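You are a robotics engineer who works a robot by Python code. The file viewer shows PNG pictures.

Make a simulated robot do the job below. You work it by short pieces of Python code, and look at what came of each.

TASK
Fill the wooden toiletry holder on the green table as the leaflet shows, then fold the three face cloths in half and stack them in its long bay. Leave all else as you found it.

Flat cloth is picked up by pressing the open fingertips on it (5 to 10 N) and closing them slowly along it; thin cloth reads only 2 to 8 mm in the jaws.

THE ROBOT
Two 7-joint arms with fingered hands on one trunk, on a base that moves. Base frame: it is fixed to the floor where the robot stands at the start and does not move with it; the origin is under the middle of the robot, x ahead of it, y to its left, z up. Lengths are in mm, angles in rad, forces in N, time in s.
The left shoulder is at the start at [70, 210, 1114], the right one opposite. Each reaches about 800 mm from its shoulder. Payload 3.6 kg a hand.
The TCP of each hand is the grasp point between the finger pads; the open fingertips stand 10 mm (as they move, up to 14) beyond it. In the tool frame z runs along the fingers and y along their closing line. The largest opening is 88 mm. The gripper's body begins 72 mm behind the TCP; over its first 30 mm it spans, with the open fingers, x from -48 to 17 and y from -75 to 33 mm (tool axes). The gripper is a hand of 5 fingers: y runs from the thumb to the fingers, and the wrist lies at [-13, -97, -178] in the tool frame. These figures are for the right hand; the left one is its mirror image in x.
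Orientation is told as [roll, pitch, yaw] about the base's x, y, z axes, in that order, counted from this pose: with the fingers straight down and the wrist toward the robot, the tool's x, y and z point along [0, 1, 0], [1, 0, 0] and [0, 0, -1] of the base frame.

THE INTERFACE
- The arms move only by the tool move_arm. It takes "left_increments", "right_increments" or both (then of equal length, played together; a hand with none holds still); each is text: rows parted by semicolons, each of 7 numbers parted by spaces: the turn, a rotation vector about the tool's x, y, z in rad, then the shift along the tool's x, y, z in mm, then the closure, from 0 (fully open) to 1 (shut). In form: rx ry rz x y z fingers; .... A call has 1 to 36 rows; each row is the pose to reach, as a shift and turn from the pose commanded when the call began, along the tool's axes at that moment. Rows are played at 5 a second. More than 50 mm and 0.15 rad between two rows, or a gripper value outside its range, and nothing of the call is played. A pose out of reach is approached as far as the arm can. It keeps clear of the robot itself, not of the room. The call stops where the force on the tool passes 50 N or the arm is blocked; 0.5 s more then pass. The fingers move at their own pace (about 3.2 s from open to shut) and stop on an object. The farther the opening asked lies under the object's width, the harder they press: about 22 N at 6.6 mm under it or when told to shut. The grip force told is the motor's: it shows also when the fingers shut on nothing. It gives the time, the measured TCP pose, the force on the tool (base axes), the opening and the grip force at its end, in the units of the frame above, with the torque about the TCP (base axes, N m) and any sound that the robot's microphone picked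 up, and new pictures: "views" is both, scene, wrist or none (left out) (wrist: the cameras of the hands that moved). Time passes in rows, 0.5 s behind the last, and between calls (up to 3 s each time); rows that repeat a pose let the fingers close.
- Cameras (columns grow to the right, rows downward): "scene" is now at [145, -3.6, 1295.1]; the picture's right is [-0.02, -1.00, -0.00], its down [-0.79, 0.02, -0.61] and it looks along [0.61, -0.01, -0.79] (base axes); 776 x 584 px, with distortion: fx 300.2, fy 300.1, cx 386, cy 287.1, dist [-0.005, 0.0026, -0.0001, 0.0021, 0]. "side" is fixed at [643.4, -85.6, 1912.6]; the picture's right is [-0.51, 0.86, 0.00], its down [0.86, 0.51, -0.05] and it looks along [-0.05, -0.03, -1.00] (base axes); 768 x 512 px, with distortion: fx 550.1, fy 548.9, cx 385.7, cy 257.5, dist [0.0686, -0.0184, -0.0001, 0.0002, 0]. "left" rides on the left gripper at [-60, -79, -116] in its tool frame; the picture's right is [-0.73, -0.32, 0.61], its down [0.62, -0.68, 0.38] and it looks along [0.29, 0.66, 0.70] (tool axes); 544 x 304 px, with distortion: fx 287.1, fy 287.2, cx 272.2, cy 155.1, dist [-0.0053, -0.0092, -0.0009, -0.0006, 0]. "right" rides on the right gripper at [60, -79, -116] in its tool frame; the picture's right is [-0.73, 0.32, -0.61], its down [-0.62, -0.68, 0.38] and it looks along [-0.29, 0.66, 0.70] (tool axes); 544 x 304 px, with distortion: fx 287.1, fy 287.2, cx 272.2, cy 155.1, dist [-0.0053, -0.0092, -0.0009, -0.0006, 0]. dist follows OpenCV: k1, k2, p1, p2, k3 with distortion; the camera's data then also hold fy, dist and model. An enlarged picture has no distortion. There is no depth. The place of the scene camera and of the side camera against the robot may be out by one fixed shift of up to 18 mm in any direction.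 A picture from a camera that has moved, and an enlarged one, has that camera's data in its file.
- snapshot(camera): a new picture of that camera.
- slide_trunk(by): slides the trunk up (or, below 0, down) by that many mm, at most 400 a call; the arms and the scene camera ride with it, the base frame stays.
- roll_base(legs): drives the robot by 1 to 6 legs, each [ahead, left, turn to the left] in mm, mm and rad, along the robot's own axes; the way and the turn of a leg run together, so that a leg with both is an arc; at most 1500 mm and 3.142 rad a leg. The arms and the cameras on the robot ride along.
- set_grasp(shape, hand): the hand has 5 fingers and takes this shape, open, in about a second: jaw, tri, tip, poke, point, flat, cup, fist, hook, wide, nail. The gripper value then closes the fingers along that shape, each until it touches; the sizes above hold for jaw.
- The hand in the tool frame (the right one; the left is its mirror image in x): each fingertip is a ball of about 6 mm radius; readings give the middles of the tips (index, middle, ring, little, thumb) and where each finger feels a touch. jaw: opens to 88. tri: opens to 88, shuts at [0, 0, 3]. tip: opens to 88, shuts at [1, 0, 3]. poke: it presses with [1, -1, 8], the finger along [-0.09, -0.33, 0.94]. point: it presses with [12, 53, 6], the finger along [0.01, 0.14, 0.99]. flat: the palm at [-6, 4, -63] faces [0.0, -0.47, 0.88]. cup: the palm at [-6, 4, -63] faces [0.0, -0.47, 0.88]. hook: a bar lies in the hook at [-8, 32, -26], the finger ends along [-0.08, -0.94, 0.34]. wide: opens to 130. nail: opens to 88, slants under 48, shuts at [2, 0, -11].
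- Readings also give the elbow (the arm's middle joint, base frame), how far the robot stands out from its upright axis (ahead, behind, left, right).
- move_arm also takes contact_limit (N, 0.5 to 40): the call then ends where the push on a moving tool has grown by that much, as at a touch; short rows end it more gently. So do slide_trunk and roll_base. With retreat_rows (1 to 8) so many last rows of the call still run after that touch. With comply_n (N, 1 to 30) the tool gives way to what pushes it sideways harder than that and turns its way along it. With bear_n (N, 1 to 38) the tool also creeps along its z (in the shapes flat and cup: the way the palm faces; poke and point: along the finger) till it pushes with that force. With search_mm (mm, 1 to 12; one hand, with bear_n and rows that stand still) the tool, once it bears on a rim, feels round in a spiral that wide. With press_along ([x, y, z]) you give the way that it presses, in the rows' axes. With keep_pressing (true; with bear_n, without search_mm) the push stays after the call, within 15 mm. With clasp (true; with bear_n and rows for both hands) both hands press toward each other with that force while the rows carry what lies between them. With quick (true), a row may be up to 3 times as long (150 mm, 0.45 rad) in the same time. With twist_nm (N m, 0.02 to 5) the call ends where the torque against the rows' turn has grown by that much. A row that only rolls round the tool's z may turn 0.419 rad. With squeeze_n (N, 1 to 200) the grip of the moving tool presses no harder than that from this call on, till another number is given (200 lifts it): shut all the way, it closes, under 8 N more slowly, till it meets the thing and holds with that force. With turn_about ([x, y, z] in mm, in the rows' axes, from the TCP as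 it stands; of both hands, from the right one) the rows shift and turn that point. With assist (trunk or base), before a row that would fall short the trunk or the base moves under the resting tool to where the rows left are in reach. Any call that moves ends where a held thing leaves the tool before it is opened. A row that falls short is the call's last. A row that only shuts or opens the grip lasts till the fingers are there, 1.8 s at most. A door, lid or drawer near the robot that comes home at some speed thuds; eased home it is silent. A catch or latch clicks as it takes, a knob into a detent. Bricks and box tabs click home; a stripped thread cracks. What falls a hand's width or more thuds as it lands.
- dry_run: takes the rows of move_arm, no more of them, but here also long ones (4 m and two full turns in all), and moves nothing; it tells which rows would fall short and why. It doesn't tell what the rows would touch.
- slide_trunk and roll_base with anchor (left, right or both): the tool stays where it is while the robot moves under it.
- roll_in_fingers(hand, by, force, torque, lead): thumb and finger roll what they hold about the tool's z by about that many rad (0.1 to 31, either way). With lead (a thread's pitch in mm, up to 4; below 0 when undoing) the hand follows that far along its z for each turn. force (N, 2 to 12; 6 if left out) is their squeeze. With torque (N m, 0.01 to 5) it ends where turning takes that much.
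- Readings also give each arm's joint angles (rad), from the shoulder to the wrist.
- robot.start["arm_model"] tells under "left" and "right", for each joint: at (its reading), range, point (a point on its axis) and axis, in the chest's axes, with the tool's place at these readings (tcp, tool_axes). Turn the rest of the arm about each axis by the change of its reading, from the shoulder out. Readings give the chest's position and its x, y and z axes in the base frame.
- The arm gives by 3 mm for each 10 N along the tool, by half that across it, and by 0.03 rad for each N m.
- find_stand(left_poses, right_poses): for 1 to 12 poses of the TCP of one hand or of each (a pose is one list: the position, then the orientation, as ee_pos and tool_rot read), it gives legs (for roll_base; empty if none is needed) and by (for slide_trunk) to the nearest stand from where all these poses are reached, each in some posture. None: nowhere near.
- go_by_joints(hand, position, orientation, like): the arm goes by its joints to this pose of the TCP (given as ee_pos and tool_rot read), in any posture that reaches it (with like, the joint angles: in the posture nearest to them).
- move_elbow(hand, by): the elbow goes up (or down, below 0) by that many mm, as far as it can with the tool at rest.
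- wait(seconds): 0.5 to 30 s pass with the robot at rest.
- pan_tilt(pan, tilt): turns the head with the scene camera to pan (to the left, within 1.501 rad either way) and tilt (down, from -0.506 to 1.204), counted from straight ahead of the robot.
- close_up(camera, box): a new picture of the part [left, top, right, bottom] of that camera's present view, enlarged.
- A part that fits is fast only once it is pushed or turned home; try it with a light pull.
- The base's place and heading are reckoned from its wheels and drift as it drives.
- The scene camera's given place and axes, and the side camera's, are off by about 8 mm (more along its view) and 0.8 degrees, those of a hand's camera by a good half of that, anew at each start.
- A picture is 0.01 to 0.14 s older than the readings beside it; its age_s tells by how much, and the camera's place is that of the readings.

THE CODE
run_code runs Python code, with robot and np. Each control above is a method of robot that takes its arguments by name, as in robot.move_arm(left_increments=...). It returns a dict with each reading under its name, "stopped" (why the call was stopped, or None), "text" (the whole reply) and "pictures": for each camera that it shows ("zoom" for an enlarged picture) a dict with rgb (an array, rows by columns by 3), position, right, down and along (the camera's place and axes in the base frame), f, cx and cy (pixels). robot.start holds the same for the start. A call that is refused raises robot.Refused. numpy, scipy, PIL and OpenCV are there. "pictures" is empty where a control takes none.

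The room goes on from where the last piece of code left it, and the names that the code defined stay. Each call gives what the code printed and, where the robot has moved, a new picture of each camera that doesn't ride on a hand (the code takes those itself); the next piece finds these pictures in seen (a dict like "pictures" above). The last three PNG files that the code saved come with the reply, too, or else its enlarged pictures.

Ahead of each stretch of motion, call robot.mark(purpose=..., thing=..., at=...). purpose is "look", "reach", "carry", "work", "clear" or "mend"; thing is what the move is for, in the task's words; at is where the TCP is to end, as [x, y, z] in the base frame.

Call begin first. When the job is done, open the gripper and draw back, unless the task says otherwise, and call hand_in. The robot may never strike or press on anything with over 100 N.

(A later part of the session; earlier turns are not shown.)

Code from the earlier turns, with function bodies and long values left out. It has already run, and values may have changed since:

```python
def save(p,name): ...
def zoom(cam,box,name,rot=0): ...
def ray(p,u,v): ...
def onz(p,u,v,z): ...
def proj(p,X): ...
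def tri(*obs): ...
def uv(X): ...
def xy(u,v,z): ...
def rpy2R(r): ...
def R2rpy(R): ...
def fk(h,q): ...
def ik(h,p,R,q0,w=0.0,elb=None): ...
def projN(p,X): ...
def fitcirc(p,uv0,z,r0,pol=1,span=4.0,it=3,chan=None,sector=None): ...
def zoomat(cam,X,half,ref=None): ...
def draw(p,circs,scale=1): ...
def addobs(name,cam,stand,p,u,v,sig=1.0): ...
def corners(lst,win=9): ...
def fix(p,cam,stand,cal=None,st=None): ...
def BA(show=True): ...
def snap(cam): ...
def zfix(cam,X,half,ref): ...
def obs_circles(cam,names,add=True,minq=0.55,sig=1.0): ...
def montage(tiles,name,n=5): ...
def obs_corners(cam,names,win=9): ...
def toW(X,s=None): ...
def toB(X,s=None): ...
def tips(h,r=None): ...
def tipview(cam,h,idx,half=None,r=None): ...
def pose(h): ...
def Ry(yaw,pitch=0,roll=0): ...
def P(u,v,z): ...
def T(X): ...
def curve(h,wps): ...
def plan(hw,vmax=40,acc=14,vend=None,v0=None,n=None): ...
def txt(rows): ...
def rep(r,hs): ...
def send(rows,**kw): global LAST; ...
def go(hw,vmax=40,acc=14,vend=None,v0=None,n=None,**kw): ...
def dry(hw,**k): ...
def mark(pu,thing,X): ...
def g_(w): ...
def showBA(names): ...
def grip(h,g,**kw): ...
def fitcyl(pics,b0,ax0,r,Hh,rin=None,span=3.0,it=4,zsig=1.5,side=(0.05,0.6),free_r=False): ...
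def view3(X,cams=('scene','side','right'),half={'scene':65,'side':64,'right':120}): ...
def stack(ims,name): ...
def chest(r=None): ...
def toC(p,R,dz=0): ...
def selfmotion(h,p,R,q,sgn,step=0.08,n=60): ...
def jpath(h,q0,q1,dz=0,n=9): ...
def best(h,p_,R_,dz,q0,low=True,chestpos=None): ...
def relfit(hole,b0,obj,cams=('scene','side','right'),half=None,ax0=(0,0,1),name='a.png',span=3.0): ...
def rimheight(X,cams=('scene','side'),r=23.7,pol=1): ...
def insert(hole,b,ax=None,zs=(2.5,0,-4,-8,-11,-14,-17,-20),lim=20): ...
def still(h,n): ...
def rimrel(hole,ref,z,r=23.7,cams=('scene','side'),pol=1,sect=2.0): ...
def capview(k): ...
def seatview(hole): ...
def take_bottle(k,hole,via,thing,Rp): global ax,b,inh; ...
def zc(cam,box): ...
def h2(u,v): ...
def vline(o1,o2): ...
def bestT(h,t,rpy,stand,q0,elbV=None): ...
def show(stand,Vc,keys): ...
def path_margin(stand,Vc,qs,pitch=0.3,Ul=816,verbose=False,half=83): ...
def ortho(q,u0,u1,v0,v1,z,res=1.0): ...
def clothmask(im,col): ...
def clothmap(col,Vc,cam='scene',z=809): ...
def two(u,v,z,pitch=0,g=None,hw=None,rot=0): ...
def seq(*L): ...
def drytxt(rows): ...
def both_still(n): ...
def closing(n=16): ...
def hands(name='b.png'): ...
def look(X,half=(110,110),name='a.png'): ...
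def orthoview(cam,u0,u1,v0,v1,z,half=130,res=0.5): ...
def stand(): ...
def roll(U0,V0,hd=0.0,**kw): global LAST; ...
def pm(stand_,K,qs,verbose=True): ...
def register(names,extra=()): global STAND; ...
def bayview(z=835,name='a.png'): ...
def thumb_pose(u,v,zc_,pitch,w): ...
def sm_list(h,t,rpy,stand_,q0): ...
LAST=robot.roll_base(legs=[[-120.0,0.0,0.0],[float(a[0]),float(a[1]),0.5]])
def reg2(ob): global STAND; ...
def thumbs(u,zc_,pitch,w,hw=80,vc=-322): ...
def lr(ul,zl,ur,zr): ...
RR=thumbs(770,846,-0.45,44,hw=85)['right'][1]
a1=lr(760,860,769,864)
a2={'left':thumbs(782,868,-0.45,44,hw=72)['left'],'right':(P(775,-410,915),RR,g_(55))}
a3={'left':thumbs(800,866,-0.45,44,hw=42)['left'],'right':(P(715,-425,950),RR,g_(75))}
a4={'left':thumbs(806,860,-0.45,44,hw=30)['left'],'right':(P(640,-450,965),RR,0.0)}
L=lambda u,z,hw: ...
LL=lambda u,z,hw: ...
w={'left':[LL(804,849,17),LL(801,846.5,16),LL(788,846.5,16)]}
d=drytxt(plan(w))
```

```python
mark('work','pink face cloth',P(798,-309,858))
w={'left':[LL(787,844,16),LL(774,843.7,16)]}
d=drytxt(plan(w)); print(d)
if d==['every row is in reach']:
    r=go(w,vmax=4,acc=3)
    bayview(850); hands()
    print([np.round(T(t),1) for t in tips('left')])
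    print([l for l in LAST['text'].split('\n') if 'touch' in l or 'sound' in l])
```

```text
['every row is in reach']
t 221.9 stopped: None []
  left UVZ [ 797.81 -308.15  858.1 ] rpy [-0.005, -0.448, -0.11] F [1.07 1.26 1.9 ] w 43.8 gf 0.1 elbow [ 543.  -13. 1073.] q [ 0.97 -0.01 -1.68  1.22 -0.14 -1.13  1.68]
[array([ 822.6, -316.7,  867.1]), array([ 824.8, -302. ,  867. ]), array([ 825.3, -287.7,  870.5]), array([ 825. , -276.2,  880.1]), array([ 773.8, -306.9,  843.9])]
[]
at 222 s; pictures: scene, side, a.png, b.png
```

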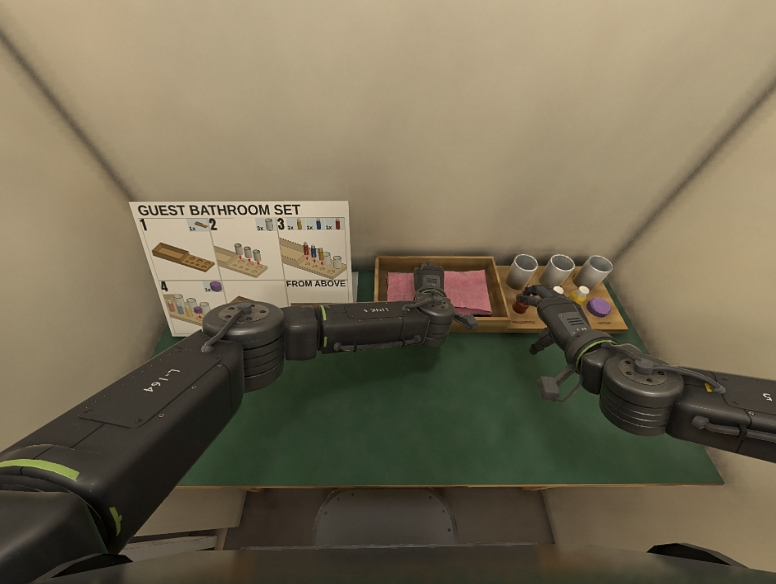

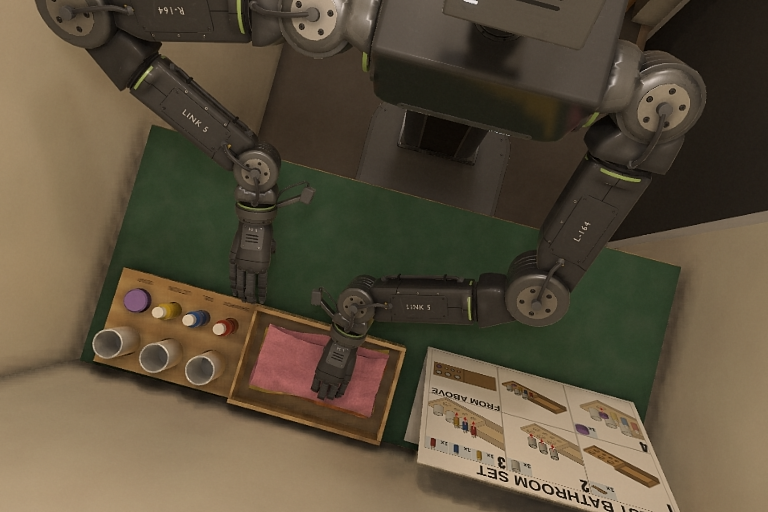

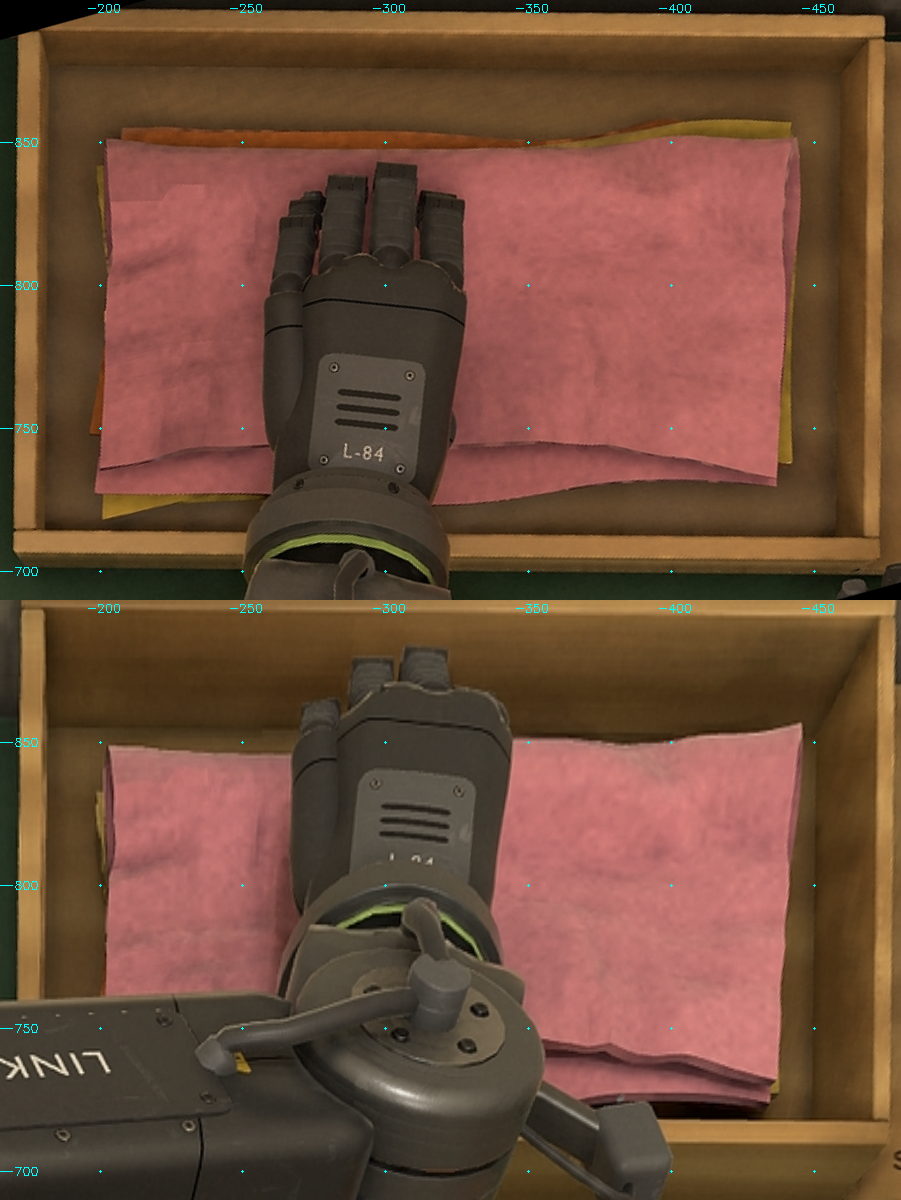

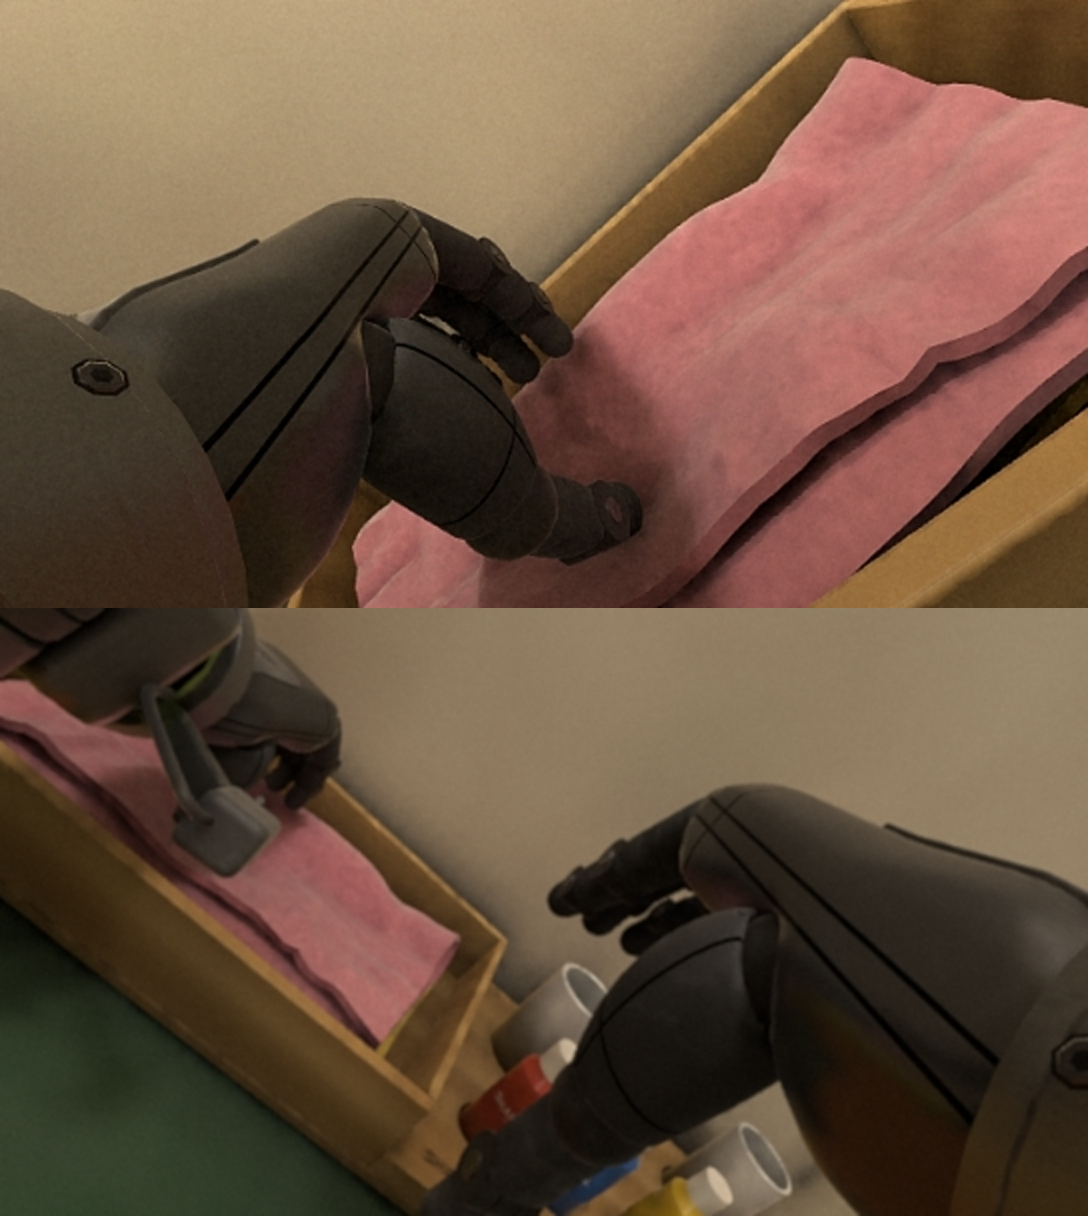

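```python
RL=LL(774,844,16)[1]
w={'left':[LL(774,864,16),(P(780,-295,915),RL,g_(55)),(P(715,-245,950),RL,g_(75)),(P(625,-170,965),RL,0.0)]}
d=drytxt(plan(w)); print(d)
if d==['every row is in reach']:
    mark('clear','pink face cloth',P(625,-170,965))
    r=go(w,vmax=35,acc=10)
    bayview(850); hands()
    print([l for l in LAST['text'].split('\n') if 'touch' in l or 'sound' in l])
```

```text
['every row is in reach']
t 224.9 stopped: None []
  left UVZ [ 624.51 -169.7   963.8 ] rpy [0.002, -0.454, -0.124] F [-0.12  1.07  1.6 ] w 85.8 gf 0.0 elbow [326.  88. 950.] q [ 0.06  0.31 -0.9   2.36 -0.55 -1.36  0.77]
[]
at 225 s; pictures: scene, side, a.png, b.png
```

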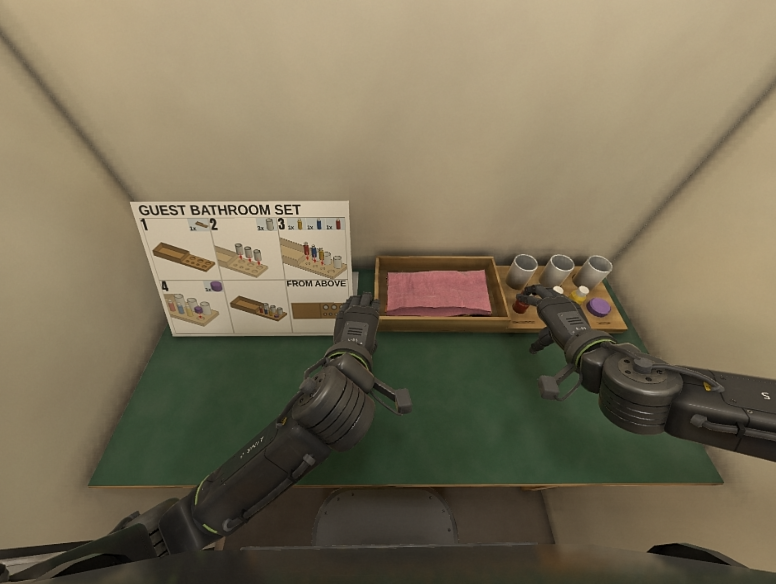

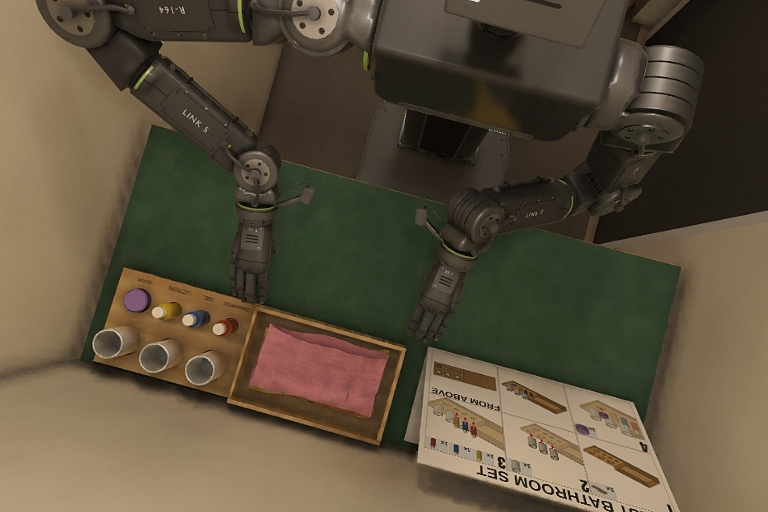

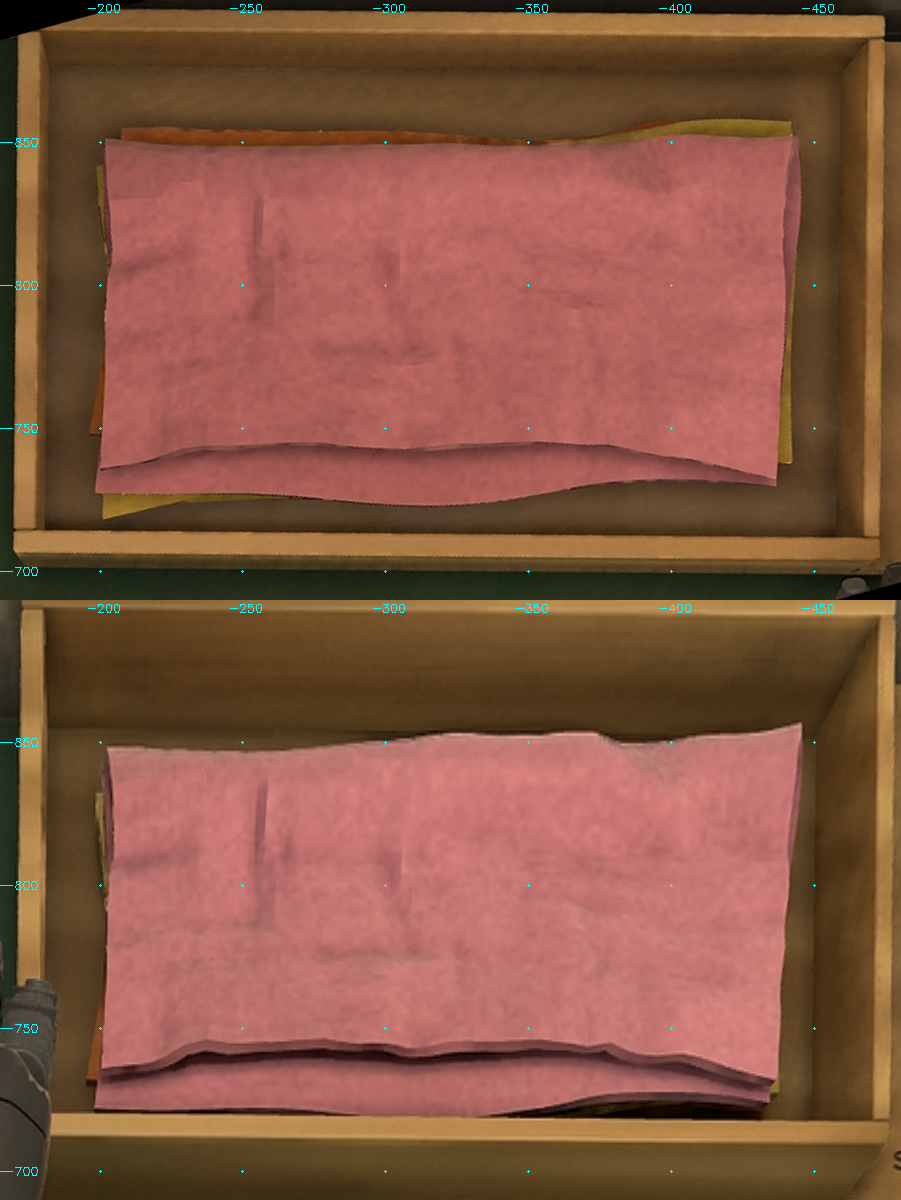

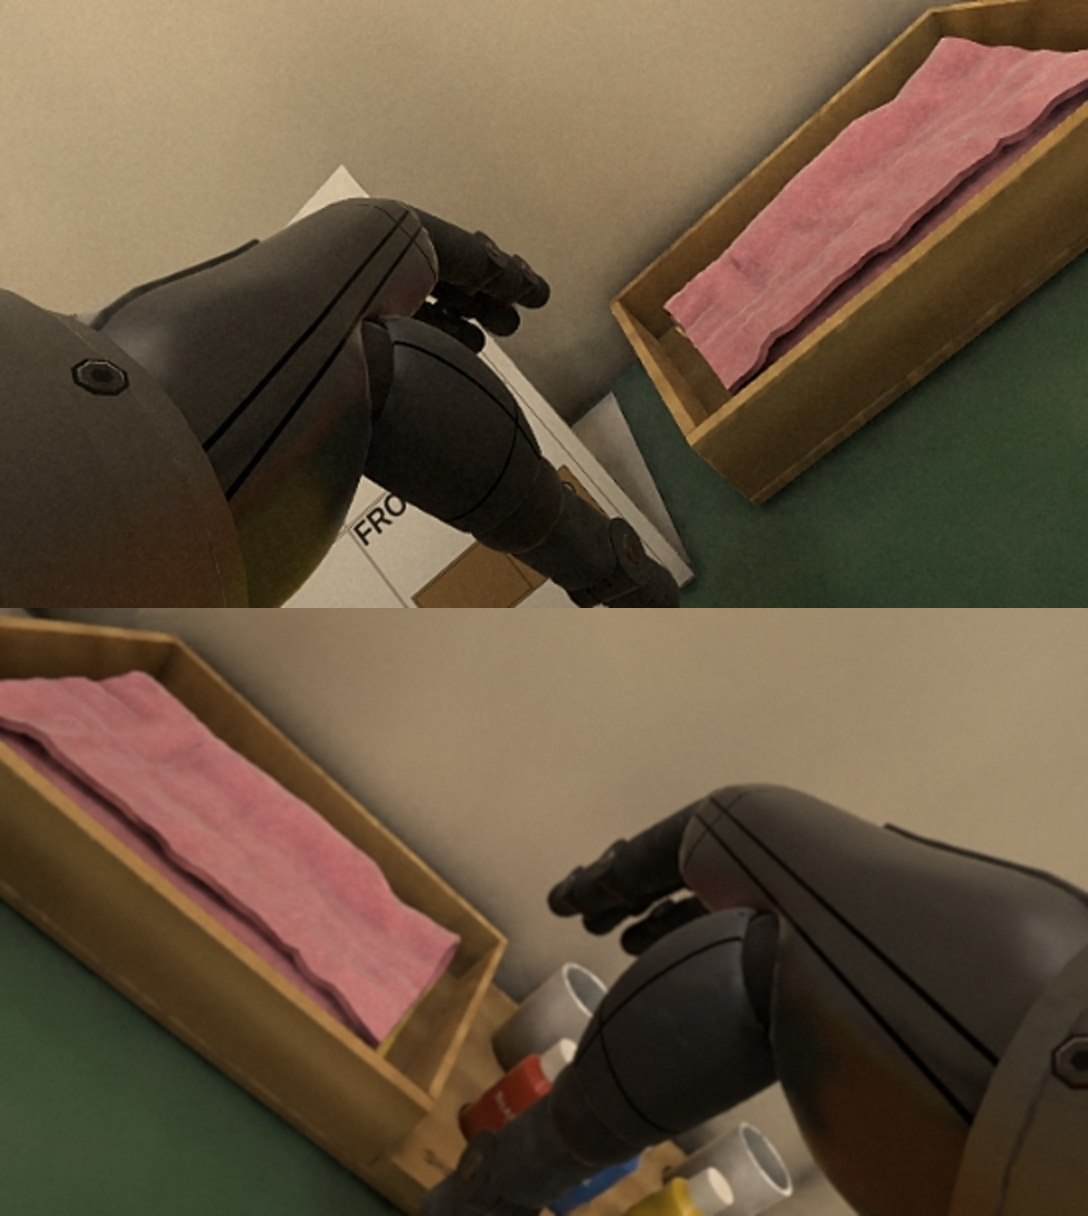

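```python
from PIL import Image
a=robot.close_up(camera='scene',box=[125,195,365,345])['pictures']['zoom']['rgb']
b=robot.close_up(camera='side',box=[70,250,270,410])['pictures']['zoom']['rgb']
c=robot.close_up(camera='scene',box=[480,240,640,345])['pictures']['zoom']['rgb']
Image.fromarray(np.array(a,dtype=np.uint8)).save('a.png')
Image.fromarray(np.rot90(np.array(b,dtype=np.uint8),2)).save('b.png')
Image.fromarray(np.array(c,dtype=np.uint8)).save('c.png')
for h in ('left','right'): print(h,[np.round(T(t)) for t in tips(h)])
```

```text
left [array([ 667., -181.,  983.]), array([ 672., -166.,  982.]), array([ 672., -152.,  986.]), array([ 665., -139.,  999.]), array([ 581., -164.,  942.])]
right [array([ 682., -438.,  981.]), array([ 688., -453.,  983.]), array([ 687., -468.,  987.]), array([ 680., -481., 1000.]), array([ 596., -454.,  942.])]
at 225 s; pictures: a.png, b.png, c.png
```

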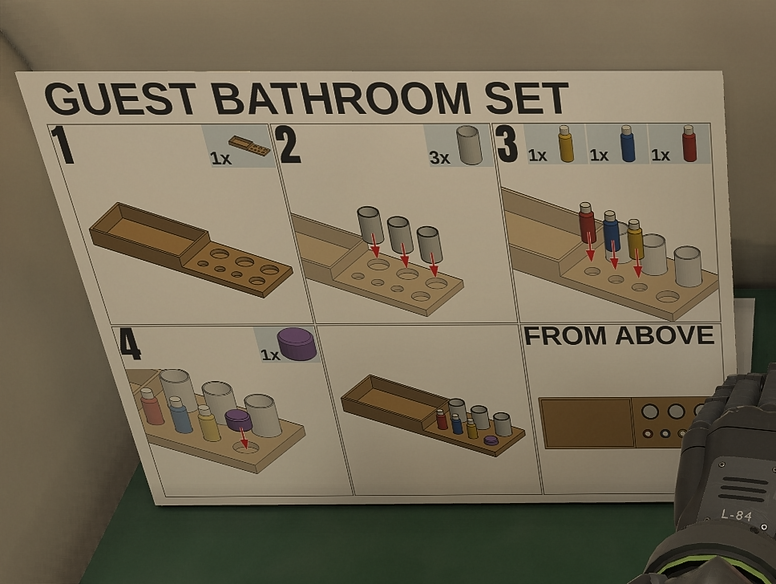

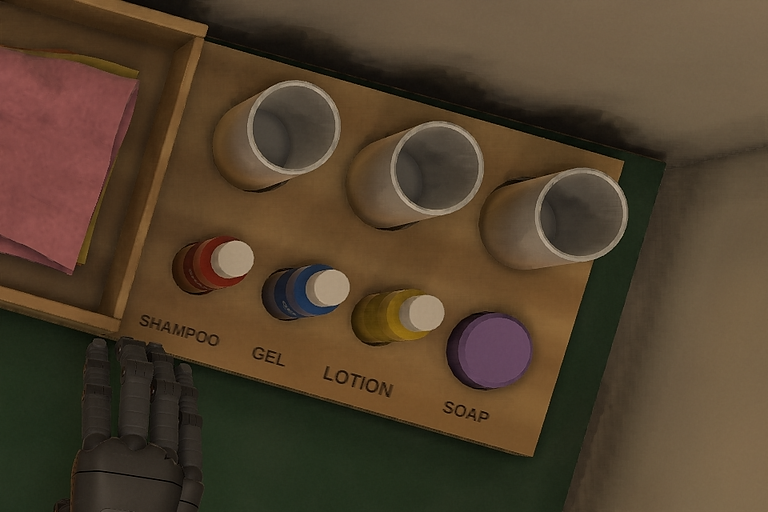

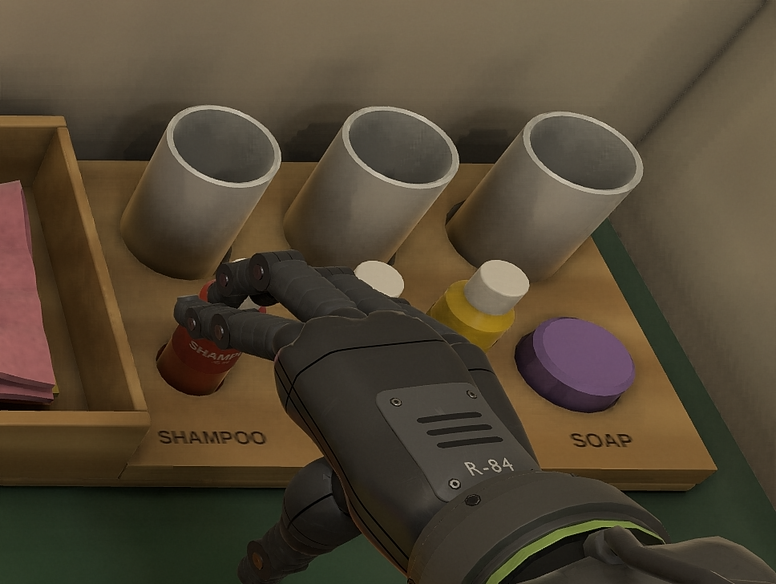

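Request:
hand_in()

```text
Handed in.
```

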